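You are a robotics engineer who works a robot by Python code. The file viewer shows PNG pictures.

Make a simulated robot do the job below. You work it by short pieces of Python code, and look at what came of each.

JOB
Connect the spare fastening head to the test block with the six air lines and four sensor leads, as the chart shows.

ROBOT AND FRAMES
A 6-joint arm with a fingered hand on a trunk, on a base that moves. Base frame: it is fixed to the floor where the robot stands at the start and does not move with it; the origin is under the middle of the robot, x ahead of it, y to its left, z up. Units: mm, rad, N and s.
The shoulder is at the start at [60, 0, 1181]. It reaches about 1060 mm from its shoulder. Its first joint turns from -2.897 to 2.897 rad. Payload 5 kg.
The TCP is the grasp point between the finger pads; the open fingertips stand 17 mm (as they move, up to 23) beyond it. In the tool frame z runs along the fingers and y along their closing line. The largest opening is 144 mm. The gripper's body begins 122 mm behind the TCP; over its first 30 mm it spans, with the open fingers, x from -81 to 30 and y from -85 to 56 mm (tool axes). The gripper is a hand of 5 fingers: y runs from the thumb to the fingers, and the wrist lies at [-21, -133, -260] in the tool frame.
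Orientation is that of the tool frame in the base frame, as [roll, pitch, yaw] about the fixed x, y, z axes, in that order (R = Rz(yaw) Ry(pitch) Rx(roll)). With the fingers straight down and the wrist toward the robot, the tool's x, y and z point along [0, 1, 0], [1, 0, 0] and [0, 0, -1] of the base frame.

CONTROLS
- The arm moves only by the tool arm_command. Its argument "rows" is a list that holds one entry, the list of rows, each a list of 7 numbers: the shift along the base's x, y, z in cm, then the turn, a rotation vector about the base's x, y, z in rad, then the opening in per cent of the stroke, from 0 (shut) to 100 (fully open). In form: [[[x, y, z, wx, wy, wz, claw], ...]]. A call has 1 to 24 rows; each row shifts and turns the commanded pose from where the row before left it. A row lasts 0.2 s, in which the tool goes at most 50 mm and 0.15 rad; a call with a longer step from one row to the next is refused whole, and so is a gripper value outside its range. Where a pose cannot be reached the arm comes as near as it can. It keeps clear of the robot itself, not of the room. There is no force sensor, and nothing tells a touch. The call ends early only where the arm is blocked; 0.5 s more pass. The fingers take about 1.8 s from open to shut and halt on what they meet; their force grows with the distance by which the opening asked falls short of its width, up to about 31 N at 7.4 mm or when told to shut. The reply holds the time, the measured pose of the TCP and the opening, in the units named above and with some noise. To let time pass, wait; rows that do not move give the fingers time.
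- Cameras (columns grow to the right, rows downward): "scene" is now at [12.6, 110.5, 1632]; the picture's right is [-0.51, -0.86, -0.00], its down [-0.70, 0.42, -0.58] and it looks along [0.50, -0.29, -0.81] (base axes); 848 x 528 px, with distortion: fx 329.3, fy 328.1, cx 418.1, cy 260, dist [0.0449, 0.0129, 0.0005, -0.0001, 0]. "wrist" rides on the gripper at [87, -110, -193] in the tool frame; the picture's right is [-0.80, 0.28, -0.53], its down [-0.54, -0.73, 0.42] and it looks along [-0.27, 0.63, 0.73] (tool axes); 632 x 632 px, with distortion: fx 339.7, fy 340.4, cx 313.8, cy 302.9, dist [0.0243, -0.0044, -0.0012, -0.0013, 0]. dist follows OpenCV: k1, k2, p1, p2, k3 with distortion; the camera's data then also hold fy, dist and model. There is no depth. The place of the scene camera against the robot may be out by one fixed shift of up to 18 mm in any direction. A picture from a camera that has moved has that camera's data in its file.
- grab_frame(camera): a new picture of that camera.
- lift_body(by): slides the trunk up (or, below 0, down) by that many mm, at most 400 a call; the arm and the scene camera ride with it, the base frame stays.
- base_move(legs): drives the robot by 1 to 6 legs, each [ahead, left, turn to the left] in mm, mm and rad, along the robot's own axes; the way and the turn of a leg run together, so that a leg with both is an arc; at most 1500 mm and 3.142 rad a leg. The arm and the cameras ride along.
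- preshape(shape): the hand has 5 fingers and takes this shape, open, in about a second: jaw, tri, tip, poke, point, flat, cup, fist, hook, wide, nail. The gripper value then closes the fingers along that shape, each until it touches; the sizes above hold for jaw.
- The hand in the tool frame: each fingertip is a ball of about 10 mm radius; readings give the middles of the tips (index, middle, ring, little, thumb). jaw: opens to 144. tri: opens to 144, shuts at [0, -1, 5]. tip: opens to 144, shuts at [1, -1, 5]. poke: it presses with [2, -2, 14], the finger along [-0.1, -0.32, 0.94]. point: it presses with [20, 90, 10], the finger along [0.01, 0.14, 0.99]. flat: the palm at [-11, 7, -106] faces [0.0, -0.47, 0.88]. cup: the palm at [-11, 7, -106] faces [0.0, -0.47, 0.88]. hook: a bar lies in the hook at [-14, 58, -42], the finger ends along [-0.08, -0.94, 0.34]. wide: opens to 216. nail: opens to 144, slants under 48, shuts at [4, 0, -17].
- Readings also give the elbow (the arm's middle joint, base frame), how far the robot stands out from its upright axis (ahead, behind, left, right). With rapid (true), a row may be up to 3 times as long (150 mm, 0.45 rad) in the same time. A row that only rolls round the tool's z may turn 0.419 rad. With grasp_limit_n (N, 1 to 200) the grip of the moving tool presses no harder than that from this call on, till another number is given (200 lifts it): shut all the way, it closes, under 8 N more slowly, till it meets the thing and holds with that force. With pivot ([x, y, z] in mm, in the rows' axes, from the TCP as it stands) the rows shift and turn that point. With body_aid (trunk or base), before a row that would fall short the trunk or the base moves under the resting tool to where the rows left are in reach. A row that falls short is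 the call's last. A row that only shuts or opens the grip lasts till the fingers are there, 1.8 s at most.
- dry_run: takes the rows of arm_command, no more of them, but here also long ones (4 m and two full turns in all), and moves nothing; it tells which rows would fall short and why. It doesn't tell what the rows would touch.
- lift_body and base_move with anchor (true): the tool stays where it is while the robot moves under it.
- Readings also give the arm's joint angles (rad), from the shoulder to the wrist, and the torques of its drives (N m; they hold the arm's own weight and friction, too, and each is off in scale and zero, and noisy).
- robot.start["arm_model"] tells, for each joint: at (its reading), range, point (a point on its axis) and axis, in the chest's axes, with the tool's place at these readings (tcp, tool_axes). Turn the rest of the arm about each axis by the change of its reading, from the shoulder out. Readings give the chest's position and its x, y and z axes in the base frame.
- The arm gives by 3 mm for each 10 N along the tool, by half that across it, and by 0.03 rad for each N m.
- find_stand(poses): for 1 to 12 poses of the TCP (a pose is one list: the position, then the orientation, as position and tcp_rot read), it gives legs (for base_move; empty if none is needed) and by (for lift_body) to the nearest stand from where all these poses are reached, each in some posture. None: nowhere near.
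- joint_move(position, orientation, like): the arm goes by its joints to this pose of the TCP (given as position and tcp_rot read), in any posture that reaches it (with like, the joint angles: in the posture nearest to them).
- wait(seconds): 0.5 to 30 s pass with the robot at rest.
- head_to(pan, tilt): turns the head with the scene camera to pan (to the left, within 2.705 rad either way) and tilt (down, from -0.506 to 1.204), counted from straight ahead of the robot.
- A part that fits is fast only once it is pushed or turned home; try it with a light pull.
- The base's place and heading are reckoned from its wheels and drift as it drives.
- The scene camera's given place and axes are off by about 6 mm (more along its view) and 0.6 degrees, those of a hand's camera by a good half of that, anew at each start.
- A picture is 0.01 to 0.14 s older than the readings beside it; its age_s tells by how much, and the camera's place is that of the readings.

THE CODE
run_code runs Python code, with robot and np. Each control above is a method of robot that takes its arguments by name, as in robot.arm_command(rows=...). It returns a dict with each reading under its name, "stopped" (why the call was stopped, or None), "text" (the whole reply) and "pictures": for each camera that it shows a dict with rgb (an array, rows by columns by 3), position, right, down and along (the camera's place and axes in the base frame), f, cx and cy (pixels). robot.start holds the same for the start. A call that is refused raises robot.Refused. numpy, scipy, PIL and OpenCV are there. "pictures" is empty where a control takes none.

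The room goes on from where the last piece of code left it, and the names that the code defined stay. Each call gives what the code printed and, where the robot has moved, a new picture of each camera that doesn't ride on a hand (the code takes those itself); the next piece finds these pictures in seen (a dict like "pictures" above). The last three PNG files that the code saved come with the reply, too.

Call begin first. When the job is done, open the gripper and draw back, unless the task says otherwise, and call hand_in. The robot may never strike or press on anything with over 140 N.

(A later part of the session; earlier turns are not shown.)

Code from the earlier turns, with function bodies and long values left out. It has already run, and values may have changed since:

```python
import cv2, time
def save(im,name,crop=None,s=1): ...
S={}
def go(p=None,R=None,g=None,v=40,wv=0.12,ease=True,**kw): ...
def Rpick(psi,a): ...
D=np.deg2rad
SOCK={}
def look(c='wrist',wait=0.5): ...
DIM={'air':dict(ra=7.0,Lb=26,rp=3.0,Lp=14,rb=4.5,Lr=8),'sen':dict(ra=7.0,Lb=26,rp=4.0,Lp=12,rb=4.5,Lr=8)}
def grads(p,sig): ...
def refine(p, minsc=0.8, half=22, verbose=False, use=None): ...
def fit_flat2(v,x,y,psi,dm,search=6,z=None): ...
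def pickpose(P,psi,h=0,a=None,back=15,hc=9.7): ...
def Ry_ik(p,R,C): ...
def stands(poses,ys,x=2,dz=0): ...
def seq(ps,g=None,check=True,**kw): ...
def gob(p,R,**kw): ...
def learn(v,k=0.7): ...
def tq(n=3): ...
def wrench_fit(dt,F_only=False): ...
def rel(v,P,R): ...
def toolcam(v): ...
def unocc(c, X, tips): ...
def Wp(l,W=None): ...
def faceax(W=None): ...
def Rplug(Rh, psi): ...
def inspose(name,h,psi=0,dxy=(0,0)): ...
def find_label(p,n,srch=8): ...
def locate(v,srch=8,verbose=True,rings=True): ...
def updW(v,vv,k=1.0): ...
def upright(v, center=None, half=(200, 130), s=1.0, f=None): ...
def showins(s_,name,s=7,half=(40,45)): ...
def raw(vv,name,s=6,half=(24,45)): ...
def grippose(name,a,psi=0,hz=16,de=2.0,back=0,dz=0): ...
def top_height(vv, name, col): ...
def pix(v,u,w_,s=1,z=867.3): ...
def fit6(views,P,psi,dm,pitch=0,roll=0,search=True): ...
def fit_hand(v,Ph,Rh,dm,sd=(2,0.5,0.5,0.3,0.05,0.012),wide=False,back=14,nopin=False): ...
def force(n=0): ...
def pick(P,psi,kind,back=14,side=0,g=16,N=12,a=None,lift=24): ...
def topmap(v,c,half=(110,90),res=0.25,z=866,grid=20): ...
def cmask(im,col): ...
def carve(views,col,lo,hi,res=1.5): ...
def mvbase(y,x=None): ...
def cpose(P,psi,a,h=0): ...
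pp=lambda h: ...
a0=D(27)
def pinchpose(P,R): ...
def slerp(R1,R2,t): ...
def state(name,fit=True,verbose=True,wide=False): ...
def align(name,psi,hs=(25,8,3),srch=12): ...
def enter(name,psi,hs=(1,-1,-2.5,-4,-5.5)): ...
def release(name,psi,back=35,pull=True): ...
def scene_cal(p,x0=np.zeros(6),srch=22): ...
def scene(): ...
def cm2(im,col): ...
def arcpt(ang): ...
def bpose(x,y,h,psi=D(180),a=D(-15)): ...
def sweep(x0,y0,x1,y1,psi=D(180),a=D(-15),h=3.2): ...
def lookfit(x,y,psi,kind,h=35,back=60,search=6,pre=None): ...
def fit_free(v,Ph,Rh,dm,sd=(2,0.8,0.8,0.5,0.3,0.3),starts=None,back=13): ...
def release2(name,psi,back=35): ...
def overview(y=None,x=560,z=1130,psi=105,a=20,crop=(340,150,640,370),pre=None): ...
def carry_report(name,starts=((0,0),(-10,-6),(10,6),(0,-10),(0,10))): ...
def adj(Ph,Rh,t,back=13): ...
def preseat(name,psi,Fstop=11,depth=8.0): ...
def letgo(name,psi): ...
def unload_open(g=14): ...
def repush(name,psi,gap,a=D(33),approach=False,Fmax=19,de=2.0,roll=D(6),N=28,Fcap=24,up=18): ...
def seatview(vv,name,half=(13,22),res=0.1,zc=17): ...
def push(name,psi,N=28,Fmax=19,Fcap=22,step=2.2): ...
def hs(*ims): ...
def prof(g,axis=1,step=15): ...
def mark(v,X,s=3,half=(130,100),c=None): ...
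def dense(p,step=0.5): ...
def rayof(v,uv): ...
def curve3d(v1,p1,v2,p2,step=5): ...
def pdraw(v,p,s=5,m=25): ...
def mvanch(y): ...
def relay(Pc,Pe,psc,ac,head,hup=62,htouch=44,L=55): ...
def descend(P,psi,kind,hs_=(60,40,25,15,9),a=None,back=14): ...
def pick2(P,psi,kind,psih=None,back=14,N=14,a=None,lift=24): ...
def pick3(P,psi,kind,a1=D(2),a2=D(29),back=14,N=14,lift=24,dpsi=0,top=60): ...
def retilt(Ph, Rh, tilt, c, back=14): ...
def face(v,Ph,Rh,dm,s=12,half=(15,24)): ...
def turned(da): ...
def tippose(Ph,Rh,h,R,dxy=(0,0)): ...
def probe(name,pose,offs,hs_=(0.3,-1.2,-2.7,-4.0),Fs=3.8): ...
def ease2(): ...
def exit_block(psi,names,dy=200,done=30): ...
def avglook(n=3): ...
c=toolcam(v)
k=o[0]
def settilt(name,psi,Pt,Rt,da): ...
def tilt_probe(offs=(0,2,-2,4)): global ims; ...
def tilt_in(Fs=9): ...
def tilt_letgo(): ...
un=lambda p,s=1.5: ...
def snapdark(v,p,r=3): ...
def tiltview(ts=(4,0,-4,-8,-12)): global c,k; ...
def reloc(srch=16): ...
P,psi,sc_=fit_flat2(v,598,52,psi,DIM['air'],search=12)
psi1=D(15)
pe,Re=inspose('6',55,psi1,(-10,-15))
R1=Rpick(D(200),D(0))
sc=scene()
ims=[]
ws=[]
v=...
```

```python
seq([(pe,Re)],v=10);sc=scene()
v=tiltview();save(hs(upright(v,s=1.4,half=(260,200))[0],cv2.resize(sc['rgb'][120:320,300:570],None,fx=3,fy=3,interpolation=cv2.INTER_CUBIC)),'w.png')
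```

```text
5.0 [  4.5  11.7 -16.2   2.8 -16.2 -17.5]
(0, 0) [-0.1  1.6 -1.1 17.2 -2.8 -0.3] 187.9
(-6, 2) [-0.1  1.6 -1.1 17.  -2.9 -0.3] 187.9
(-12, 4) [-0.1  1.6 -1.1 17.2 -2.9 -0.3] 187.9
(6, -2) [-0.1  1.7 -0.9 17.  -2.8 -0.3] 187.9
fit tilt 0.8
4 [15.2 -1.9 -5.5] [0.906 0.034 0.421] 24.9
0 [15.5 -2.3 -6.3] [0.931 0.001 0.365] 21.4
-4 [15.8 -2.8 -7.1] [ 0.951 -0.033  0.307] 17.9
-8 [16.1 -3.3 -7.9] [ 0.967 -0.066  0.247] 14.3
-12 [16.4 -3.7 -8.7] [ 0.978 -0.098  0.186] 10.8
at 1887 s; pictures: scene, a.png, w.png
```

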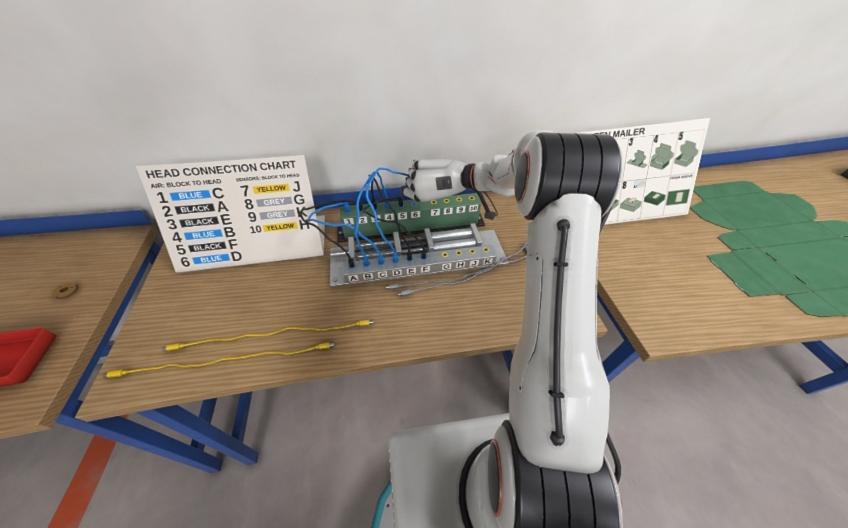

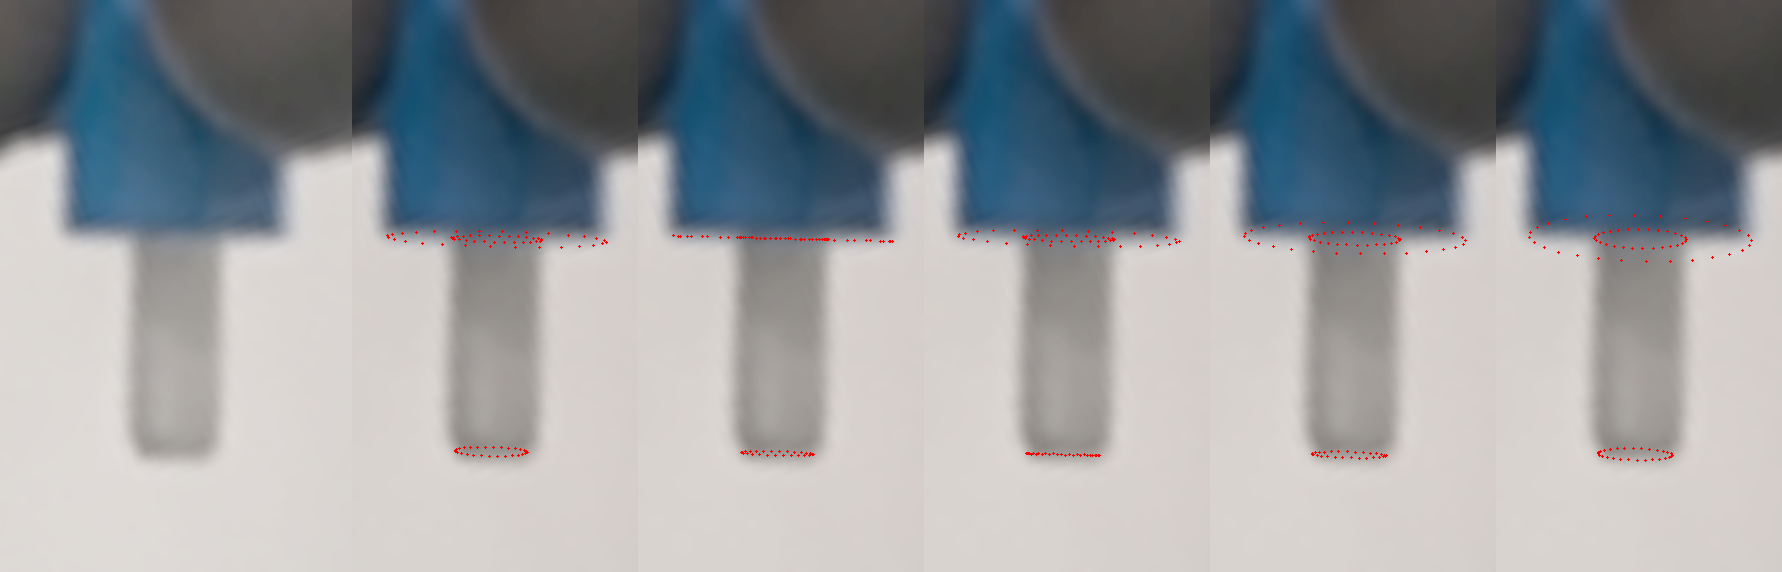

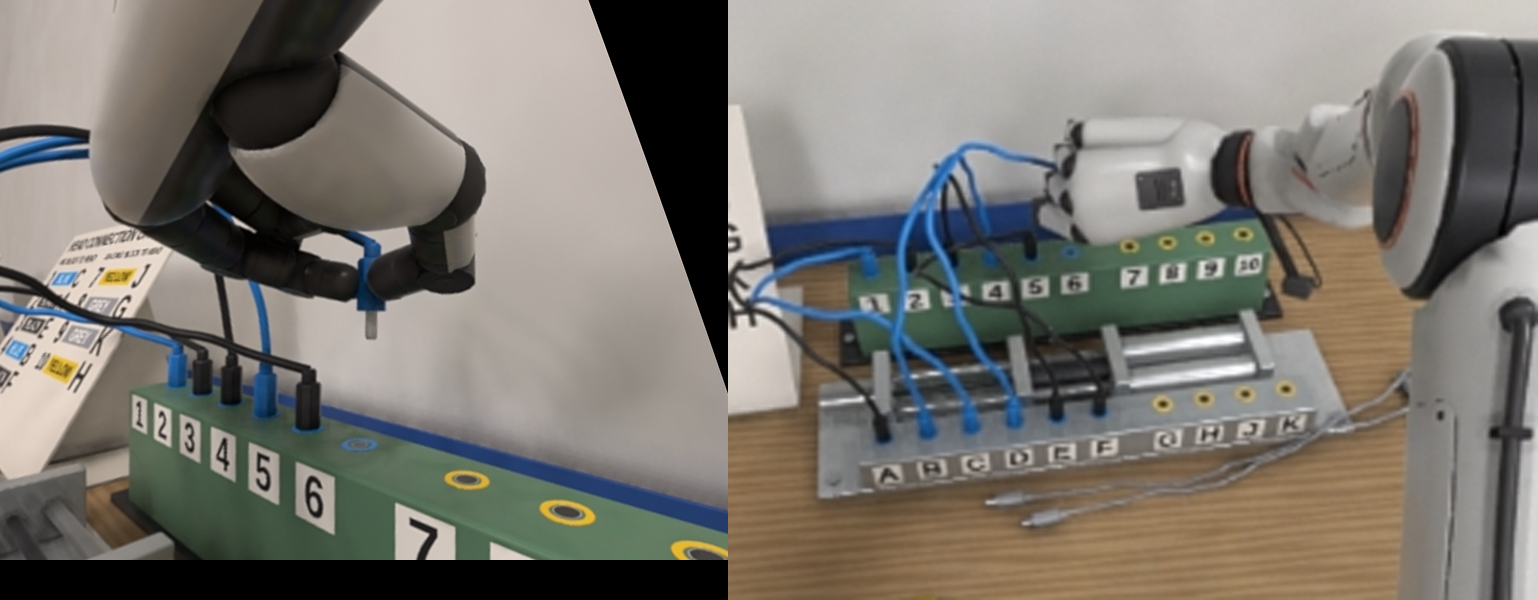

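```python
Pt,Rt=retilt(k[2],k[3],D(0),c);reloc();S['t0']=None
settilt('6',psi1,Pt,Rt,D(0.5));gob(*S['tl']['tp'](0,30),v=10,wv=0.06)
ims=tilt_probe()
if S['tl']['d'] is not None: ims+=tilt_in()
save(hs(*ims[-9:]),'a.png');save(upright(look(wait=0),s=2,half=(260,190))[0],'w.png')
```

```text
loc 3 4 5 6 7 r7 r8 [ 4.181  1.464 -1.229 -0.222 -0.932 -0.981] res 0.09
tip [ 0.2 -0.5 12.6] tilt [-0.7 -0.1] F [0. 0. 0.] w 5.0
tip [0.2 0.9 4.1] tilt [-0.3 -0.2] F [0. 0. 0.] w 5.0
tip [ 0.5 -0.8  2.4] tilt [-0.3  0. ] F [0. 0. 0.] w 5.0
[ 671.773 -577.375  977.694]
[0. 0.] 0.3 tip [0.8 0.2 0.4] tilt [-0.3  0. ] F [ 0.1  0.2 -0.3] w 5.0
[0. 0.] -1.2 tip [ 0.4  0.7 -1.3] tilt [-0.3  0. ] F [ 0.4  0.1 -0. ] w 5.0
[0. 0.] -2.7 tip [ 0.4  0.8 -2.3] tilt [-0.3  0. ] F [-0.1 -0.9  0.2] w 5.1
[0. 0.] -4.0 tip [-0.3  0.3 -3.4] tilt [-0.4  0. ] F [1.  0.2 2.4] w 4.6
0 -4.5 tip [-0.1  0.2 -3.6] tilt [0.1 0.1] F [ 1.  -1.3  2.4] w 3.6
-6.2 [0. 0.] tip [-0.   0.2 -4.4] tilt [0.2 0.1] F [ 0.2 -1.2  4.1] w 3.6
-7.9 [0. 0.] tip [-0.1  0.1 -6.4] tilt [0.  0.1] F [-0.1 -1.7  3.3] w 3.6
-9.6 [0. 0.] tip [-0.   0.1 -6.9] tilt [0.1 0.1] F [ 0.3 -0.9  5. ] w 3.6
-11.3 [0. 0.] tip [ 0.   0.1 -7.7] tilt [0.1 0.1] F [-0.6 -0.7  8.4] w 3.6
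-13.0 [0. 0.] tip [ 0.1  0.1 -8.4] tilt [0.2 0.1] F [-1.7 -0.8 10.6] w 3.6
at 1905 s; pictures: scene, a.png, w.png
```

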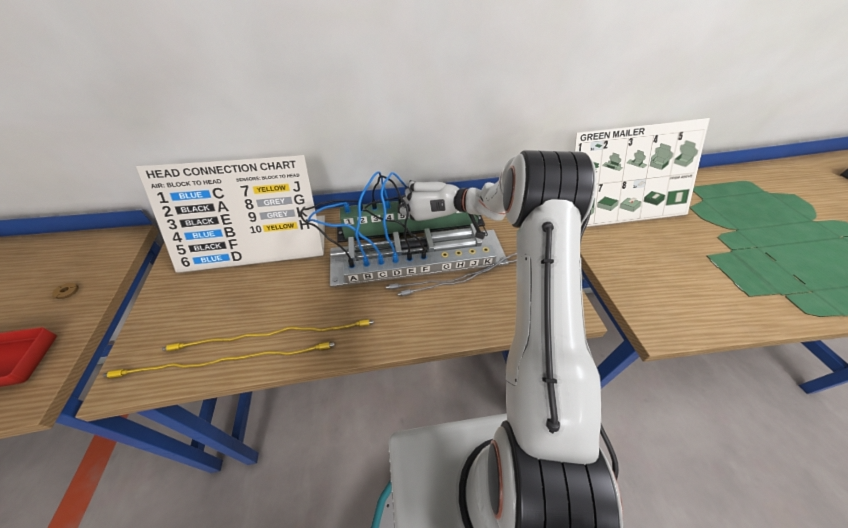

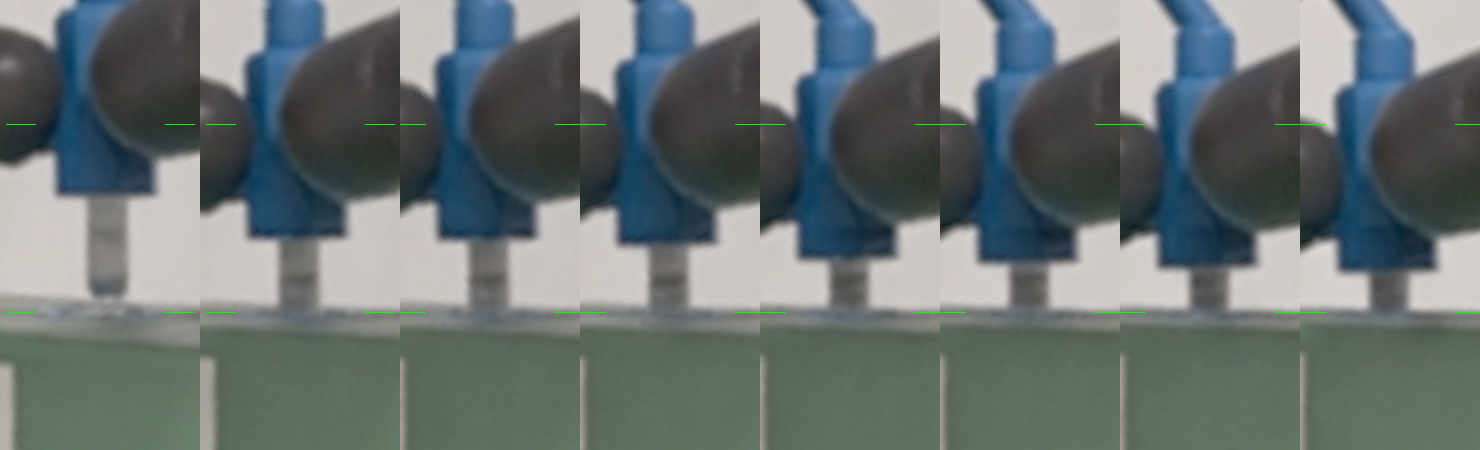

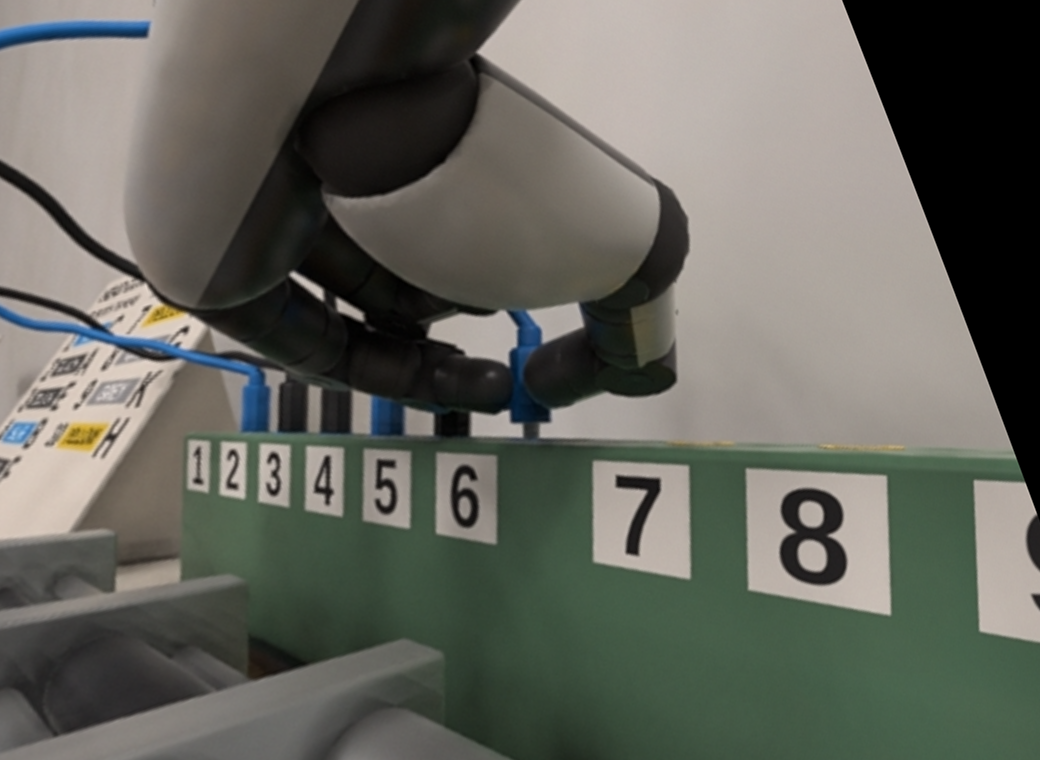

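```python
tilt_letgo();ims=repush('6',psi1,5.9)
save(hs(*ims[:10]),'a.png')
```

```text
-2.2 [0. 0.] [-0.4  0.1 -1.1] [-1.5 -0.7  3.1] 4.2 -0.6
-4.4 [0.3 0. ] [-0.2  0.1 -1.4] [-3.1  0.7  6.6] 4.3 -0.6
-6.6 [0.3 0. ] [-0.3  0.2 -1.9] [-2.9  0.7 10. ] 4.4 -2.3
-8.8 [0.5 0. ] [-0.1  0.2 -2.5] [-4.8  1.5 13.8] 4.5 -2.3
-11.0 [0.5 0. ] [-0.1  0.2 -3.1] [-5.5  1.9 15.9] 4.6 -1.7
-13.2 [0.5 0. ] [-0.7  0.2 -7.6] [-5.2  0.2 12.5] 4.6 -1.1
-15.4 [1. 0.] [-0.6  0.2 -7.7] [-5.6 -0.4 15.2] 4.6 -1.1
-17.6 [1.4 0. ] [-0.4  0.2 -7.9] [-7.9  0.  19. ] 5.4 -1.2
at 1921 s; pictures: scene, a.png
```

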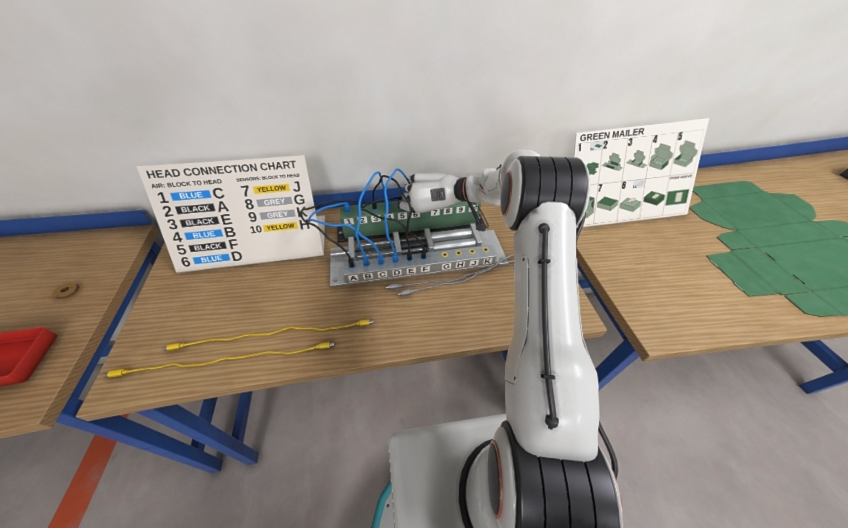

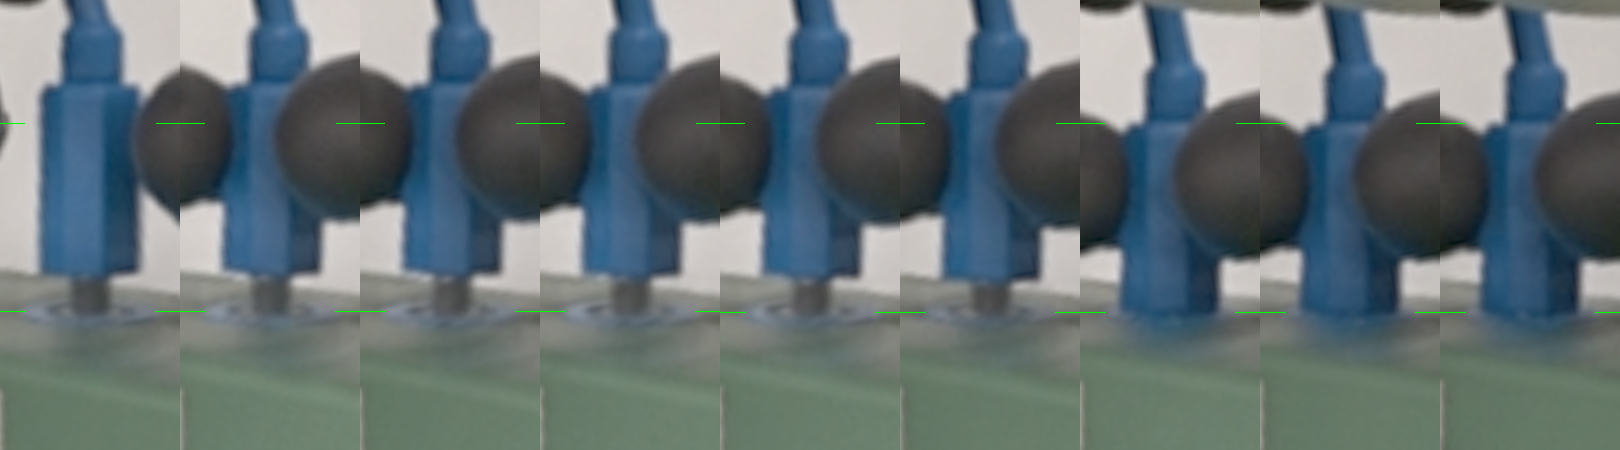

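```python
ease2();ims=release2('6',psi1,back=30)
v,sc=exit_block(psi1,'456',dy=180)
seq([(S['pc']+[-40,-30,100],S['Rc']),pinchpose([620,-720,1120],Rpick(D(170),D(-20))),pinchpose([580,-780,1080],Rpick(D(120),D(10)))],v=30);v=look();sc=scene()
save(hs(ims[0],cv2.resize(sc['rgb'][130:400,90:600],None,fx=3.2,fy=3.2,interpolation=cv2.INTER_CUBIC)),'a.png')
save(topmap(v,(630,-560),half=(290,130),res=0.35),'t.png');print(DIM['sen'])
```

```text
unload -10.3 6.9; unload -7.6 3.1; unload -6.1 -0.7; unload -5.3 -0.2; unload -4.5 -2.5;
{'ra': 6.9, 'Lb': 26, 'rp': 3.85, 'Lp': 11.5, 'rb': 4.5, 'Lr': 8}
at 1945 s; pictures: scene, w.png, a.png, t.png
```

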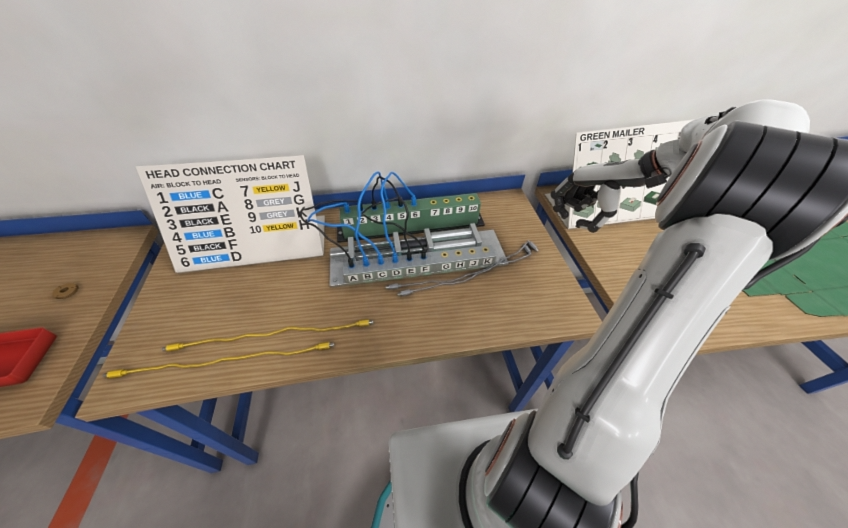

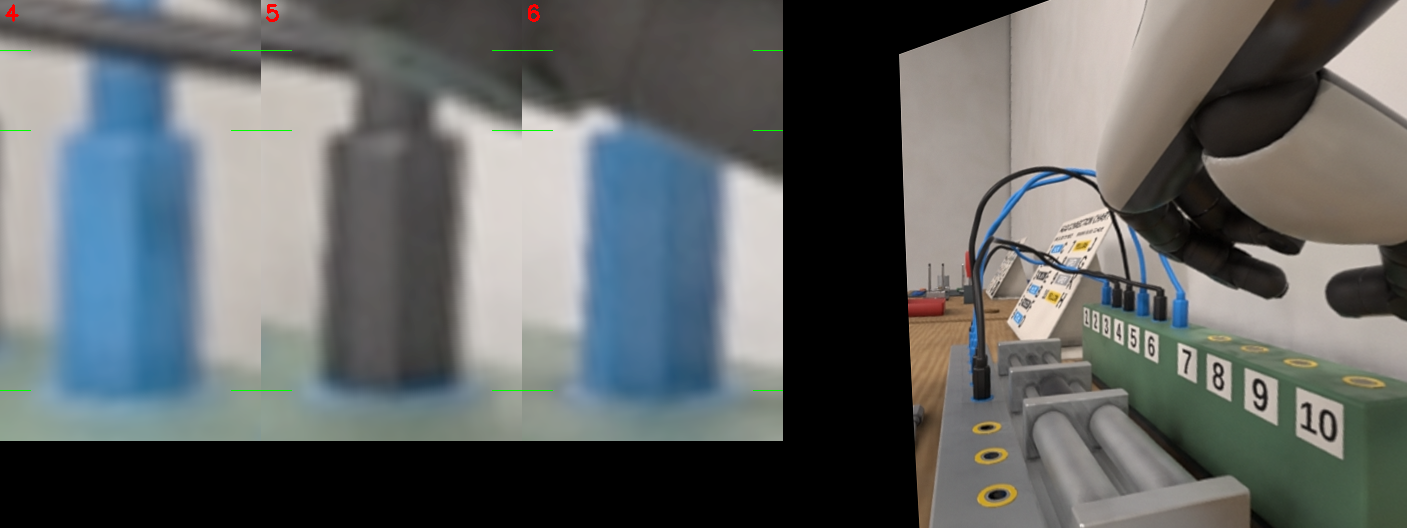

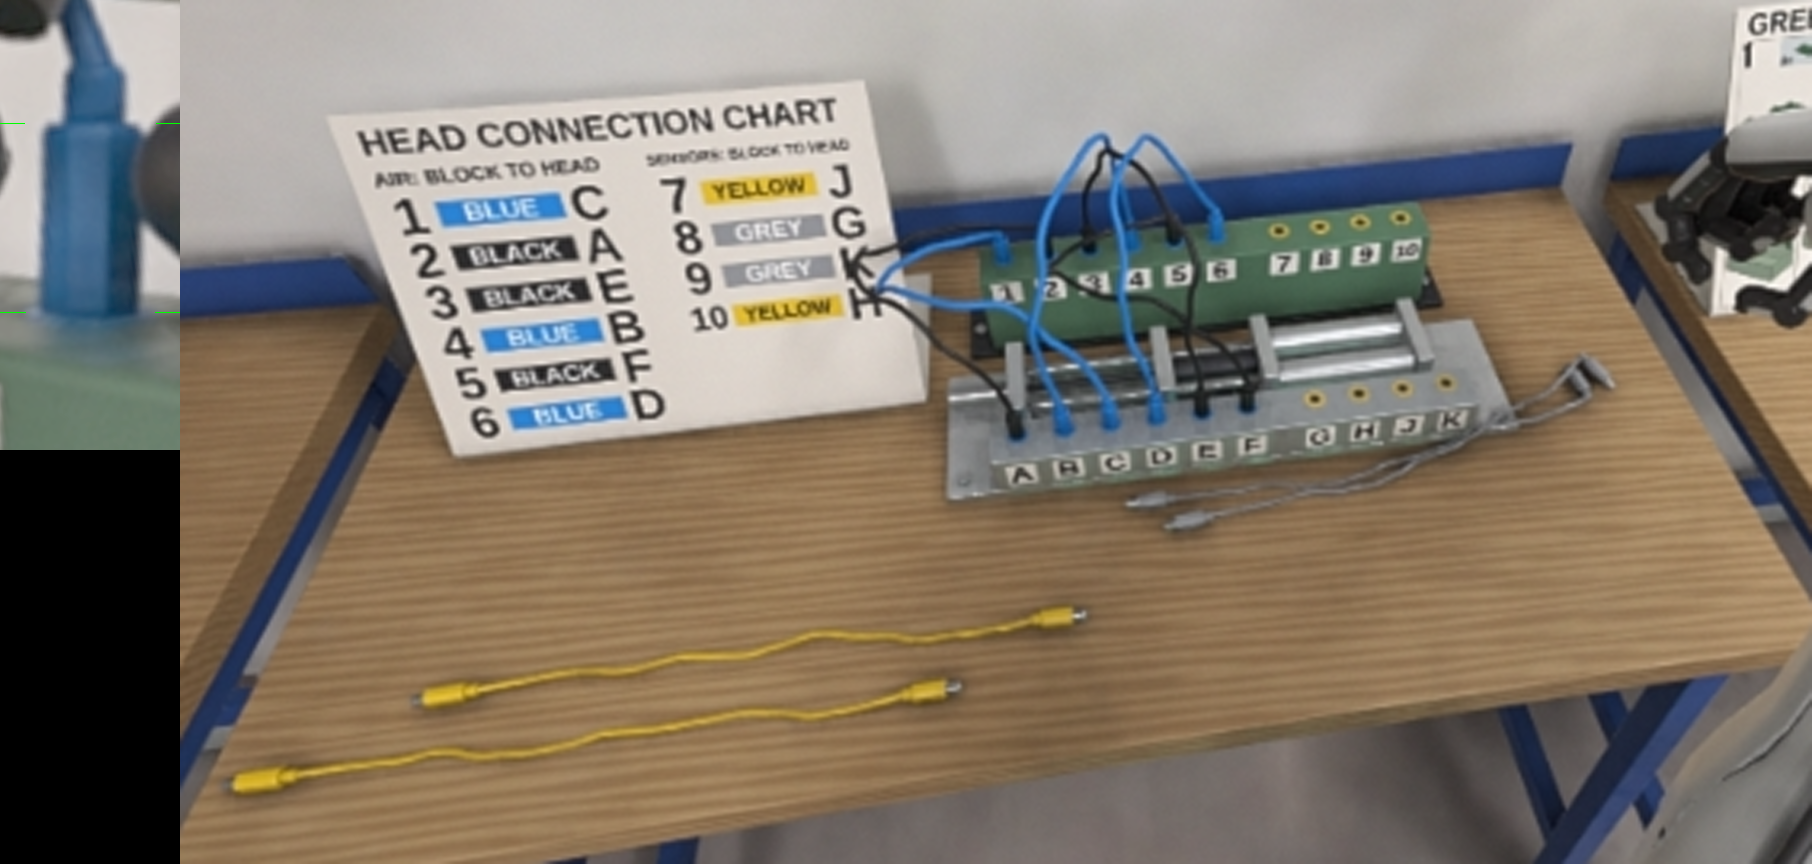

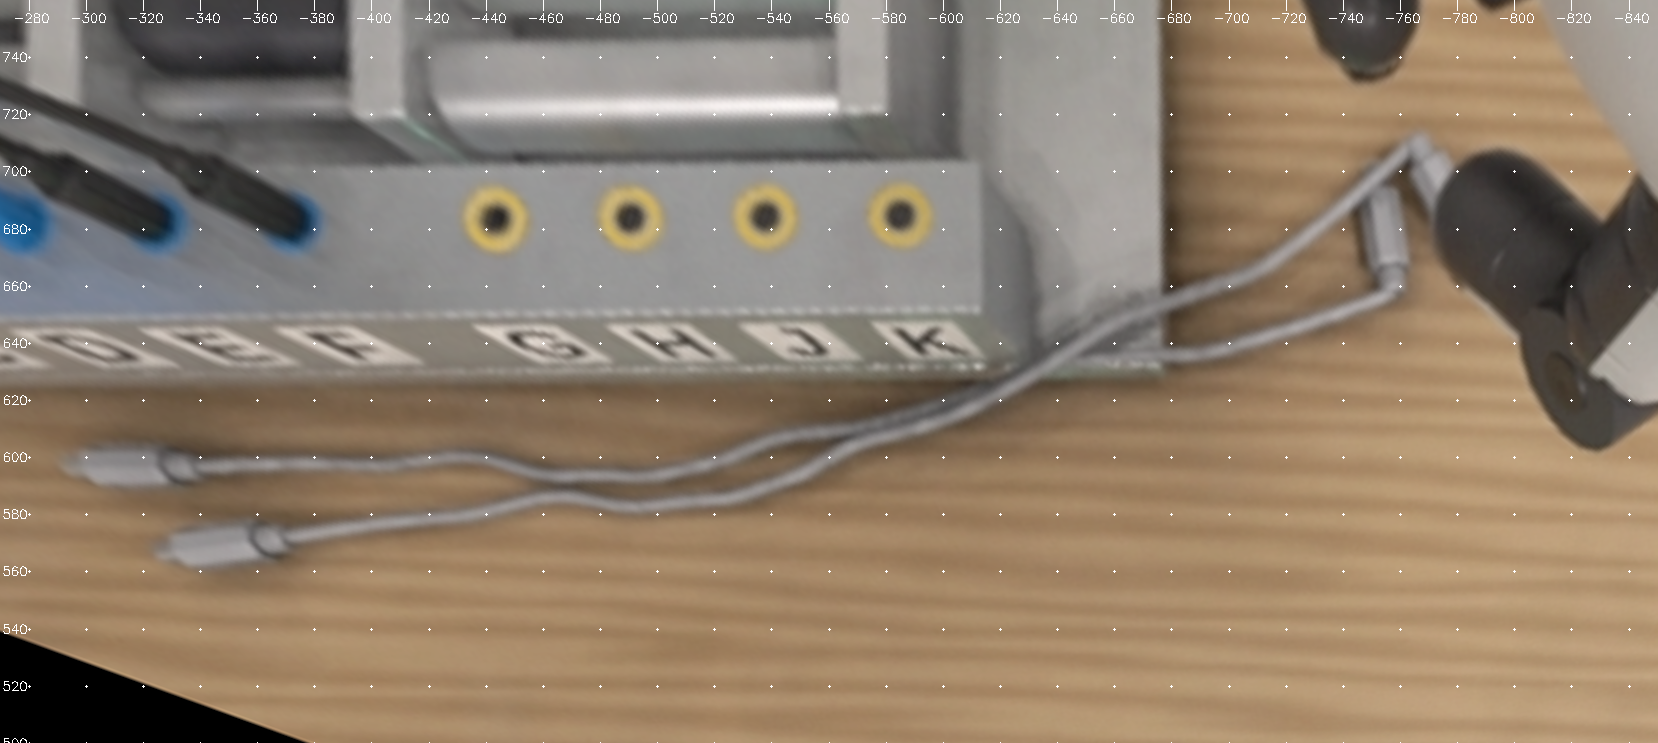

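```python
seq([pinchpose([540,-560,1100],Rpick(D(165),D(-20))),bpose(540,-420,90,D(180),D(-35))],v=30);v=look();learn(v,1)
vv=locate(v,8)
if vv: updW(v,vv)
Pa,psa,s1=fit_flat2(v,569,-334,D(97),DIM['sen'],search=8);Pb,psb,s2=fit_flat2(v,597,-300,D(90),DIM['sen'],search=8);print(Pa,np.rad2deg(psa),s1,Pb,np.rad2deg(psb),s2,SOCK['D'])
save(hs(v['rgb'],topmap(v,(580,-350),half=(100,79),res=0.25)),'w.png')
```

```text
loc 7 A B G rG H rH [ 0.072  0.463  0.208  0.122 -0.225  2.172] res 0.04
[ 568.012 -339.952  867.3  ] 94.67563225465355 107.74908632069035 [ 596.57  -309.109  867.3  ] 88.30790999565353 92.97920414851035 [ 656.362 -334.748  910.959]
at 1951 s; pictures: scene, w.png
```

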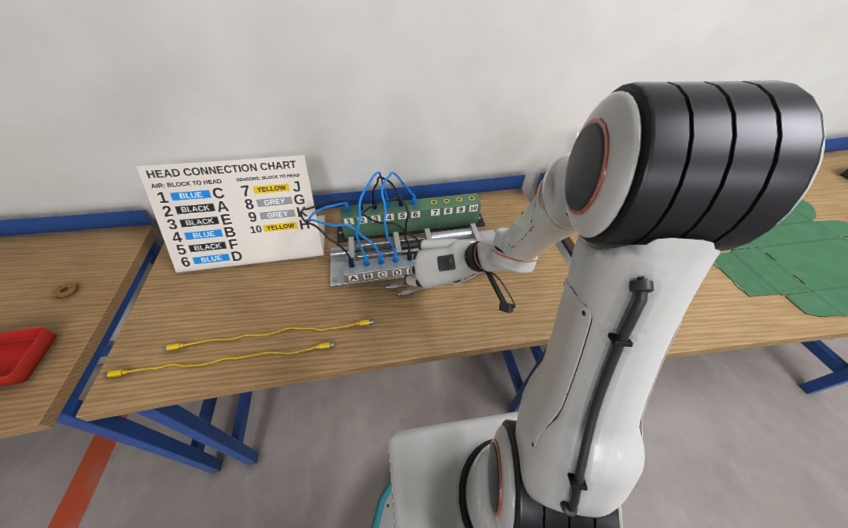

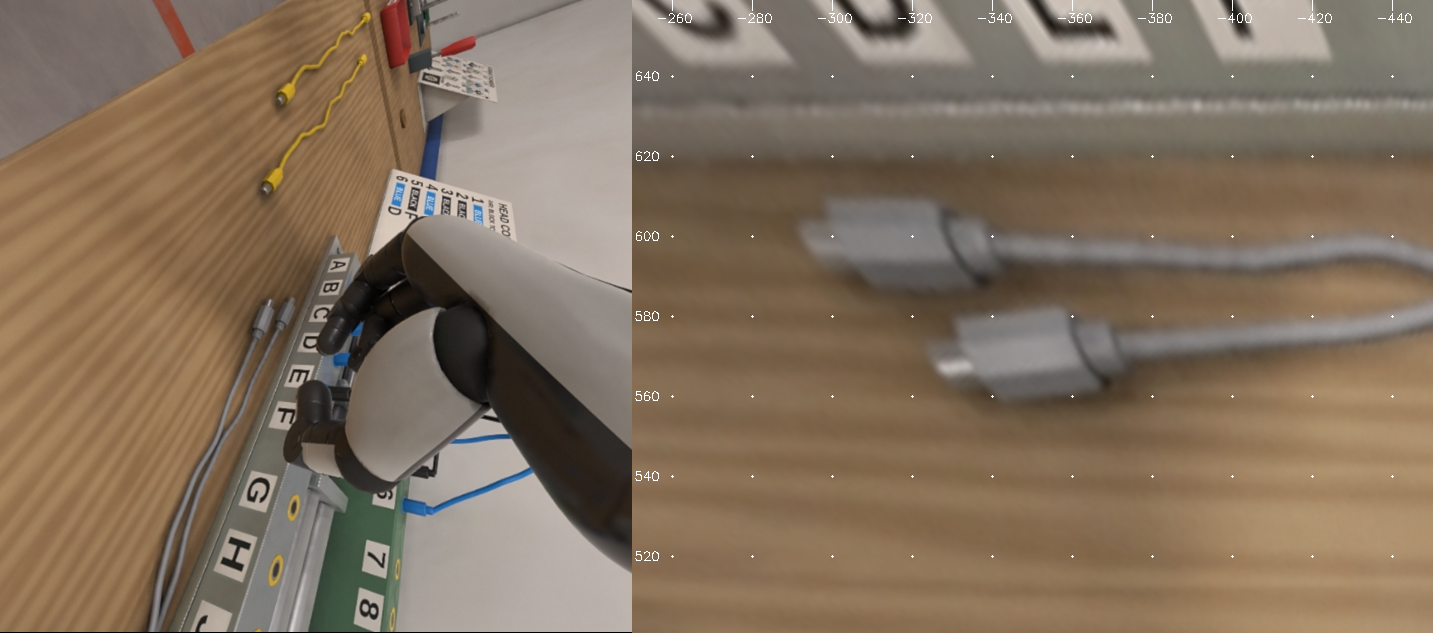

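```python
print(sweep(586.5,-358,522,-352,a=D(-38)))
seq([pinchpose([510,-420,980],Rpick(D(140),D(0)))],g=16,v=25);v=look()
save(hs(v['rgb'],topmap(v,(540,-350),half=(100,79),res=0.25)),'w.png')
```

```text
12 [ 0.9  0.7 -1. ];7 [ 1.4  1.1 -1. ];3.2 [ 1.3  0.6 -1.5];[ 4.7  0.7 -2.4]
True
at 1966 s; pictures: scene, w.png
```

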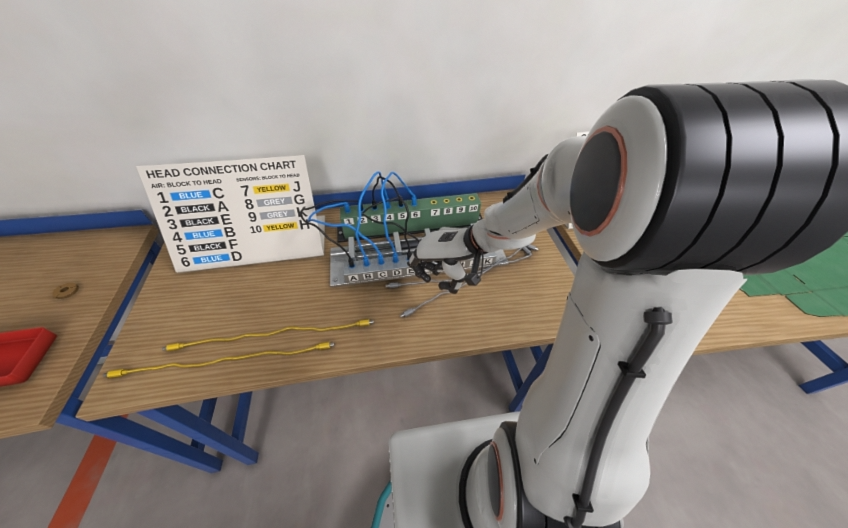

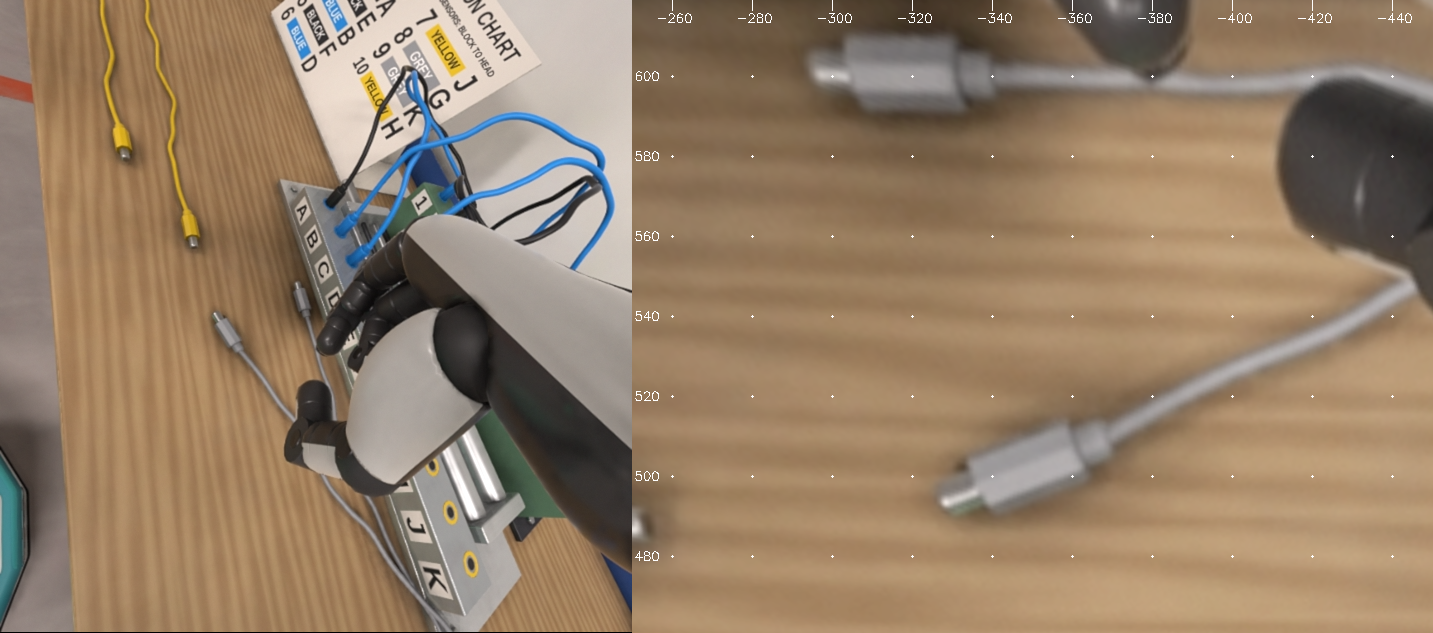

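```python
mvanch(-230)
P,psi,img=lookfit(498,-337,D(112),'sen',search=10)
save(img,'b.png')
ok=pick(P,psi,'sen',back=14,N=20);print(ok)
```

```text
[-0.8, -225.4, 0.001]
None [ 510.6 -418.3  965.1]
plug [ 496.256 -331.773  867.3  ] 110.7 91
 h 8 [-0.998 -0.667 -1.493] [ 0.187 -0.313 -0.447]
 h 4 [-1.27  -0.288  0.457] [ 0.53  -0.065 -0.538]
 h 2 [-0.941 -0.422 -0.049] [ 0.82   0.218 -1.037]
 h 0.7 [-1.035 -0.252  0.83 ] [ 0.14  -0.095  2.339]
 h -0.6 [-0.99  -1.098  1.895] [1.037 0.755 4.61 ]
 shut 9.9 [  4.8  12.7 -16.4] [  4.3 -18.  -18.2] [0.007 0.022 3.271]
 table fit [ 0.111 -0.234 -0.002  2.035 -0.001 -0.6  ] 112 [14.245 -2.327 -7.542] [0.892 0.007 0.451]
 lifted 7.1 [  4.8  12.1 -15.6] [  3.3 -17.  -18. ] [-0.261  0.875 -0.618 12.193  0.21  -0.049] 84
True
at 1989 s; pictures: scene, b.png, a.png
```

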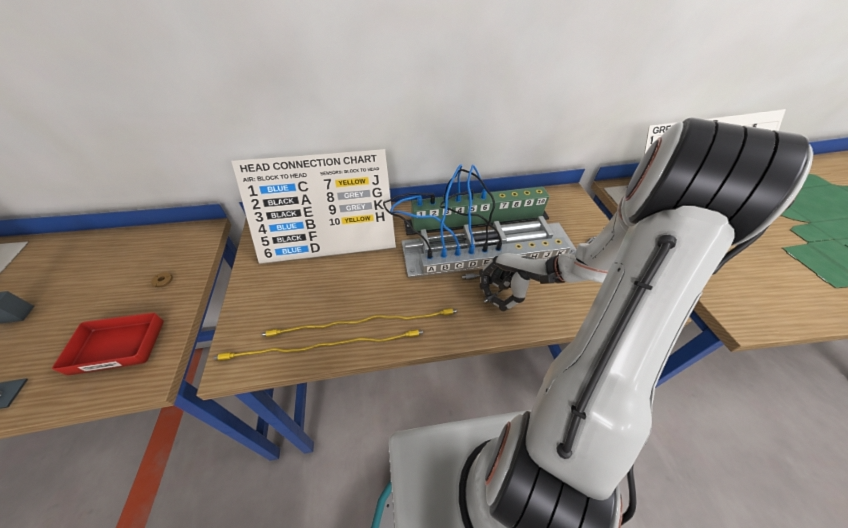

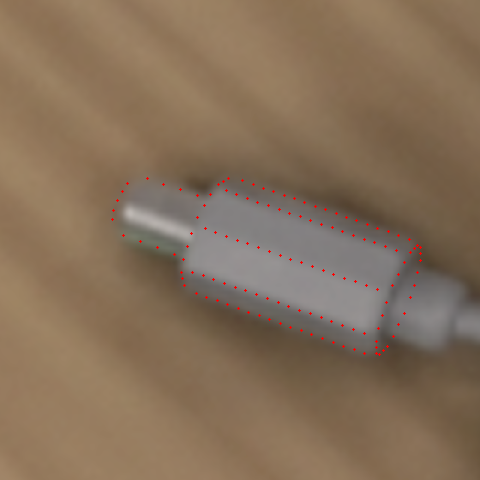

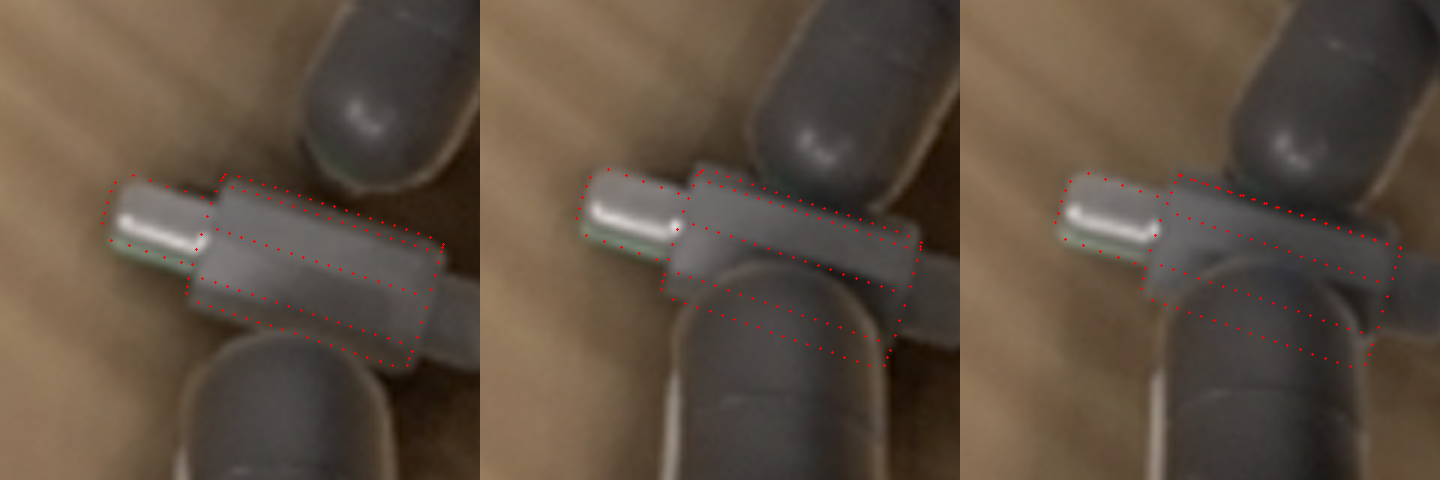

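```python
seq([pinchpose([525,-280,915],Rpick(D(105),a0))],v=12,wv=0.06)
mvbase(-20);print(S['w'],S['p'])
seq([pinchpose([570,-40,915],Rpick(D(98),a0)),pinchpose([615,15,905],Rpick(D(92),a0))],v=12,wv=0.06);v=look();learn(v,1)
gob(*pickpose([616,30],D(90),6),v=6);gob(*pickpose([616,30],D(90),1.5),v=4);go(g=16,grasp_limit_n=5);gob(*pickpose([616,30],D(92),60),v=10)
seq([pinchpose([520,-100,1080],Rpick(D(130),D(15)))],v=25);v=look()
mvbase(-560);v,sc=overview(y=-780,x=560,z=1090,psi=120,a=10,crop=(180,150,620,400))
save(topmap(v,(590,-560),half=(290,140),res=0.35),'t.png')
```

```text
[3.9, -19.2, -0.006]
5.0 [527.9 -72.3 897.3]
[4.8, -574.1, 0.011]
at 2013 s; pictures: scene, w.png, t.png
```

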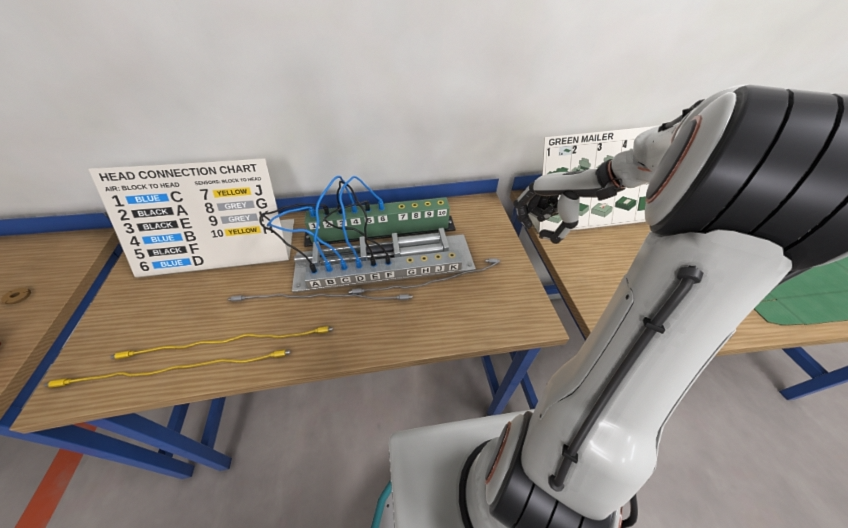

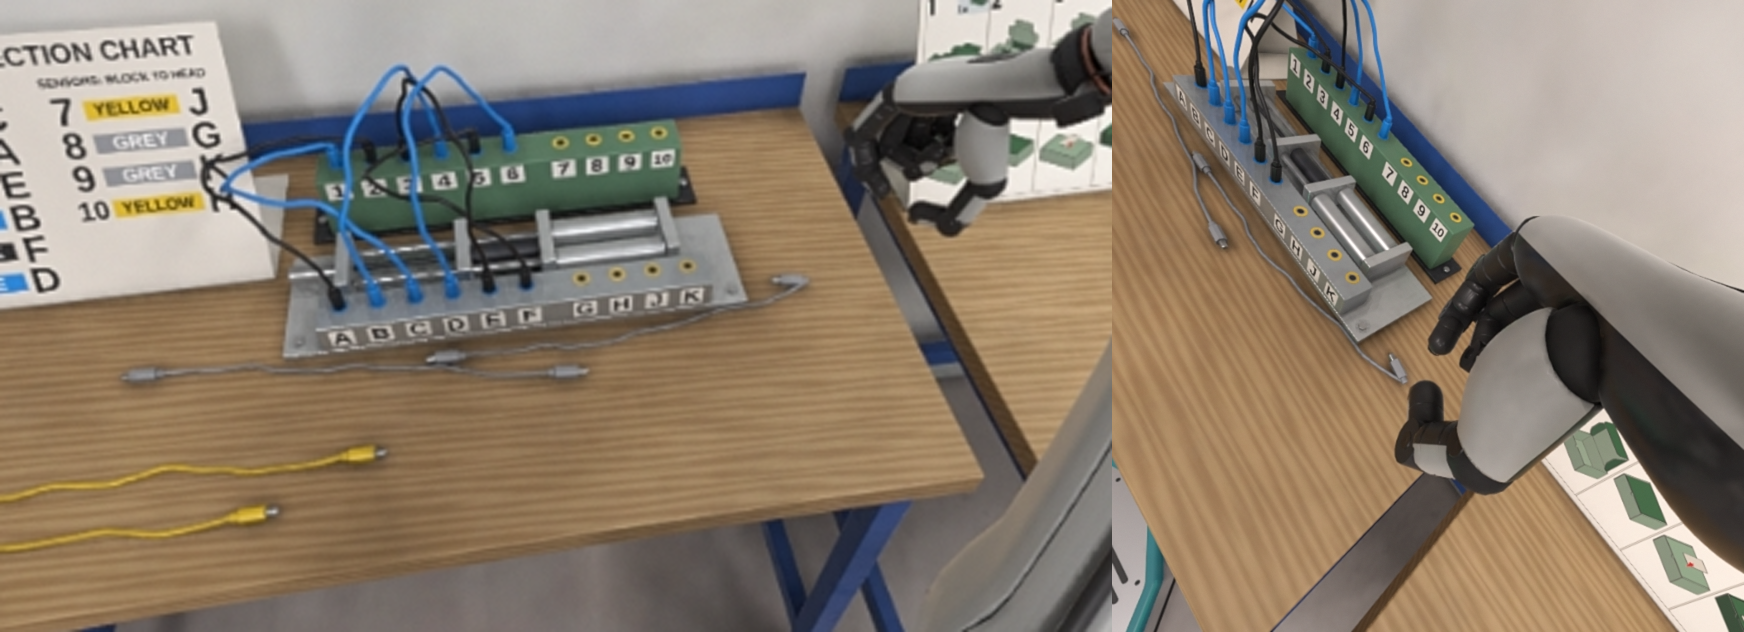

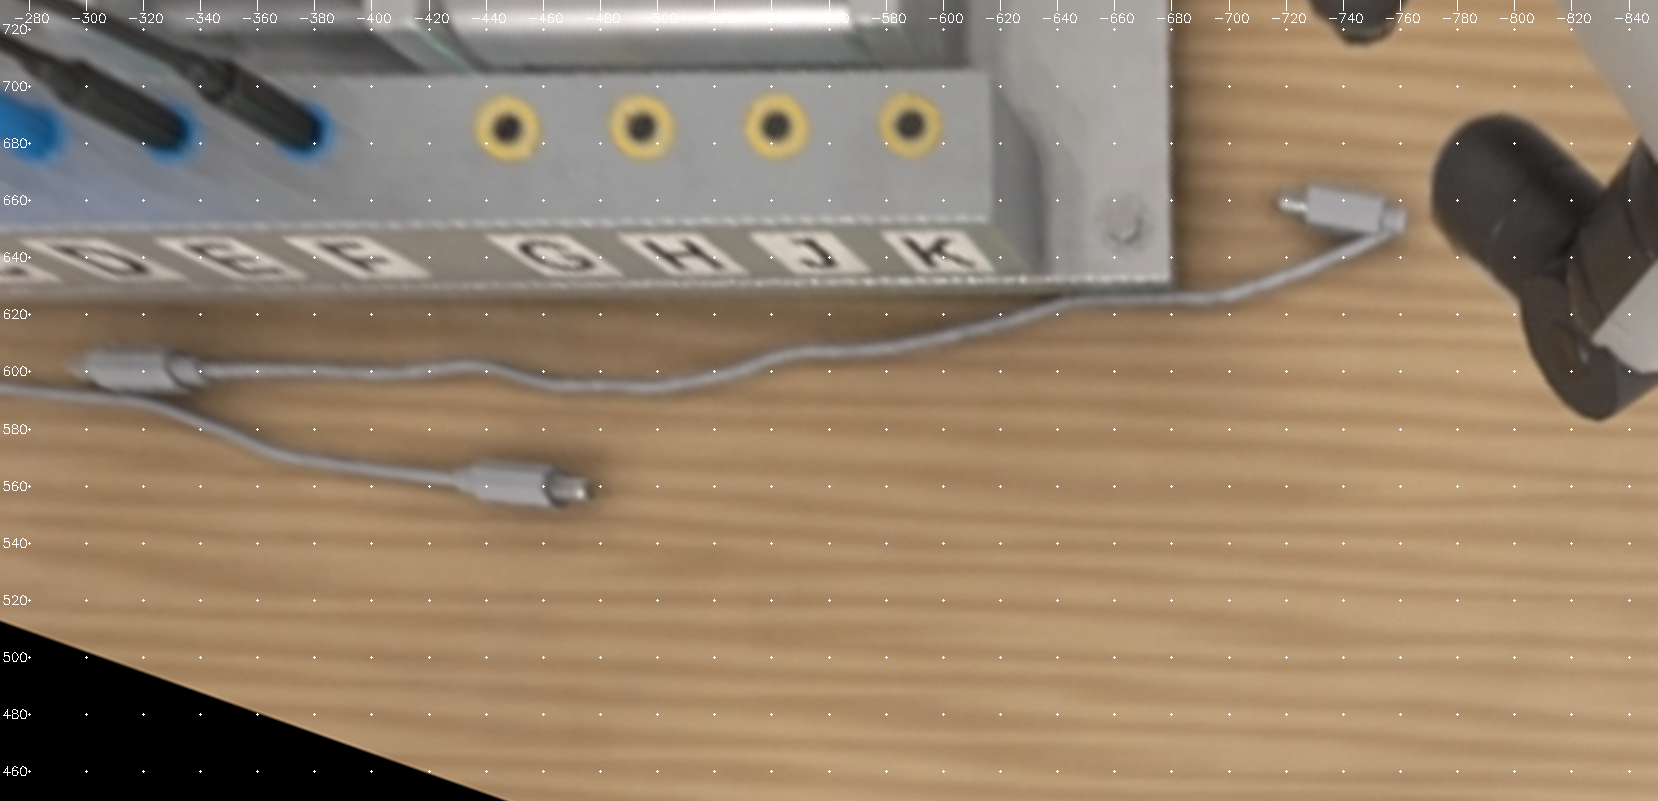

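```python
vv=locate(v,14)
if vv: updW(v,vv)
seq([pinchpose([540,-620,1060],Rpick(D(165),D(-20))),bpose(560,-480,80,D(180),D(-38))],v=30)
print(sweep(581,-452,541,-452,a=D(-38)))
seq([pinchpose([530,-470,990],Rpick(D(215),D(0)))],g=16,v=25);v=look()
save(hs(v['rgb'],topmap(v,(540,-450),half=(100,79),res=0.25)),'w.png')
```

```text
loc 1 2 3 4 5 6 7 r7 8 r8 9 r9 10 r10 rG rH rJ K rK [-2.041  1.517  0.527  0.061 -0.325 -2.808] res 0.07
12 [ 0.4 -0.1 -0.6];7 [ 0.7  0.3 -1. ];3.2 [ 1.3 -0.  -0.2];[ 2.2  0.  -0.7]
True
at 2032 s; pictures: scene, w.png
```

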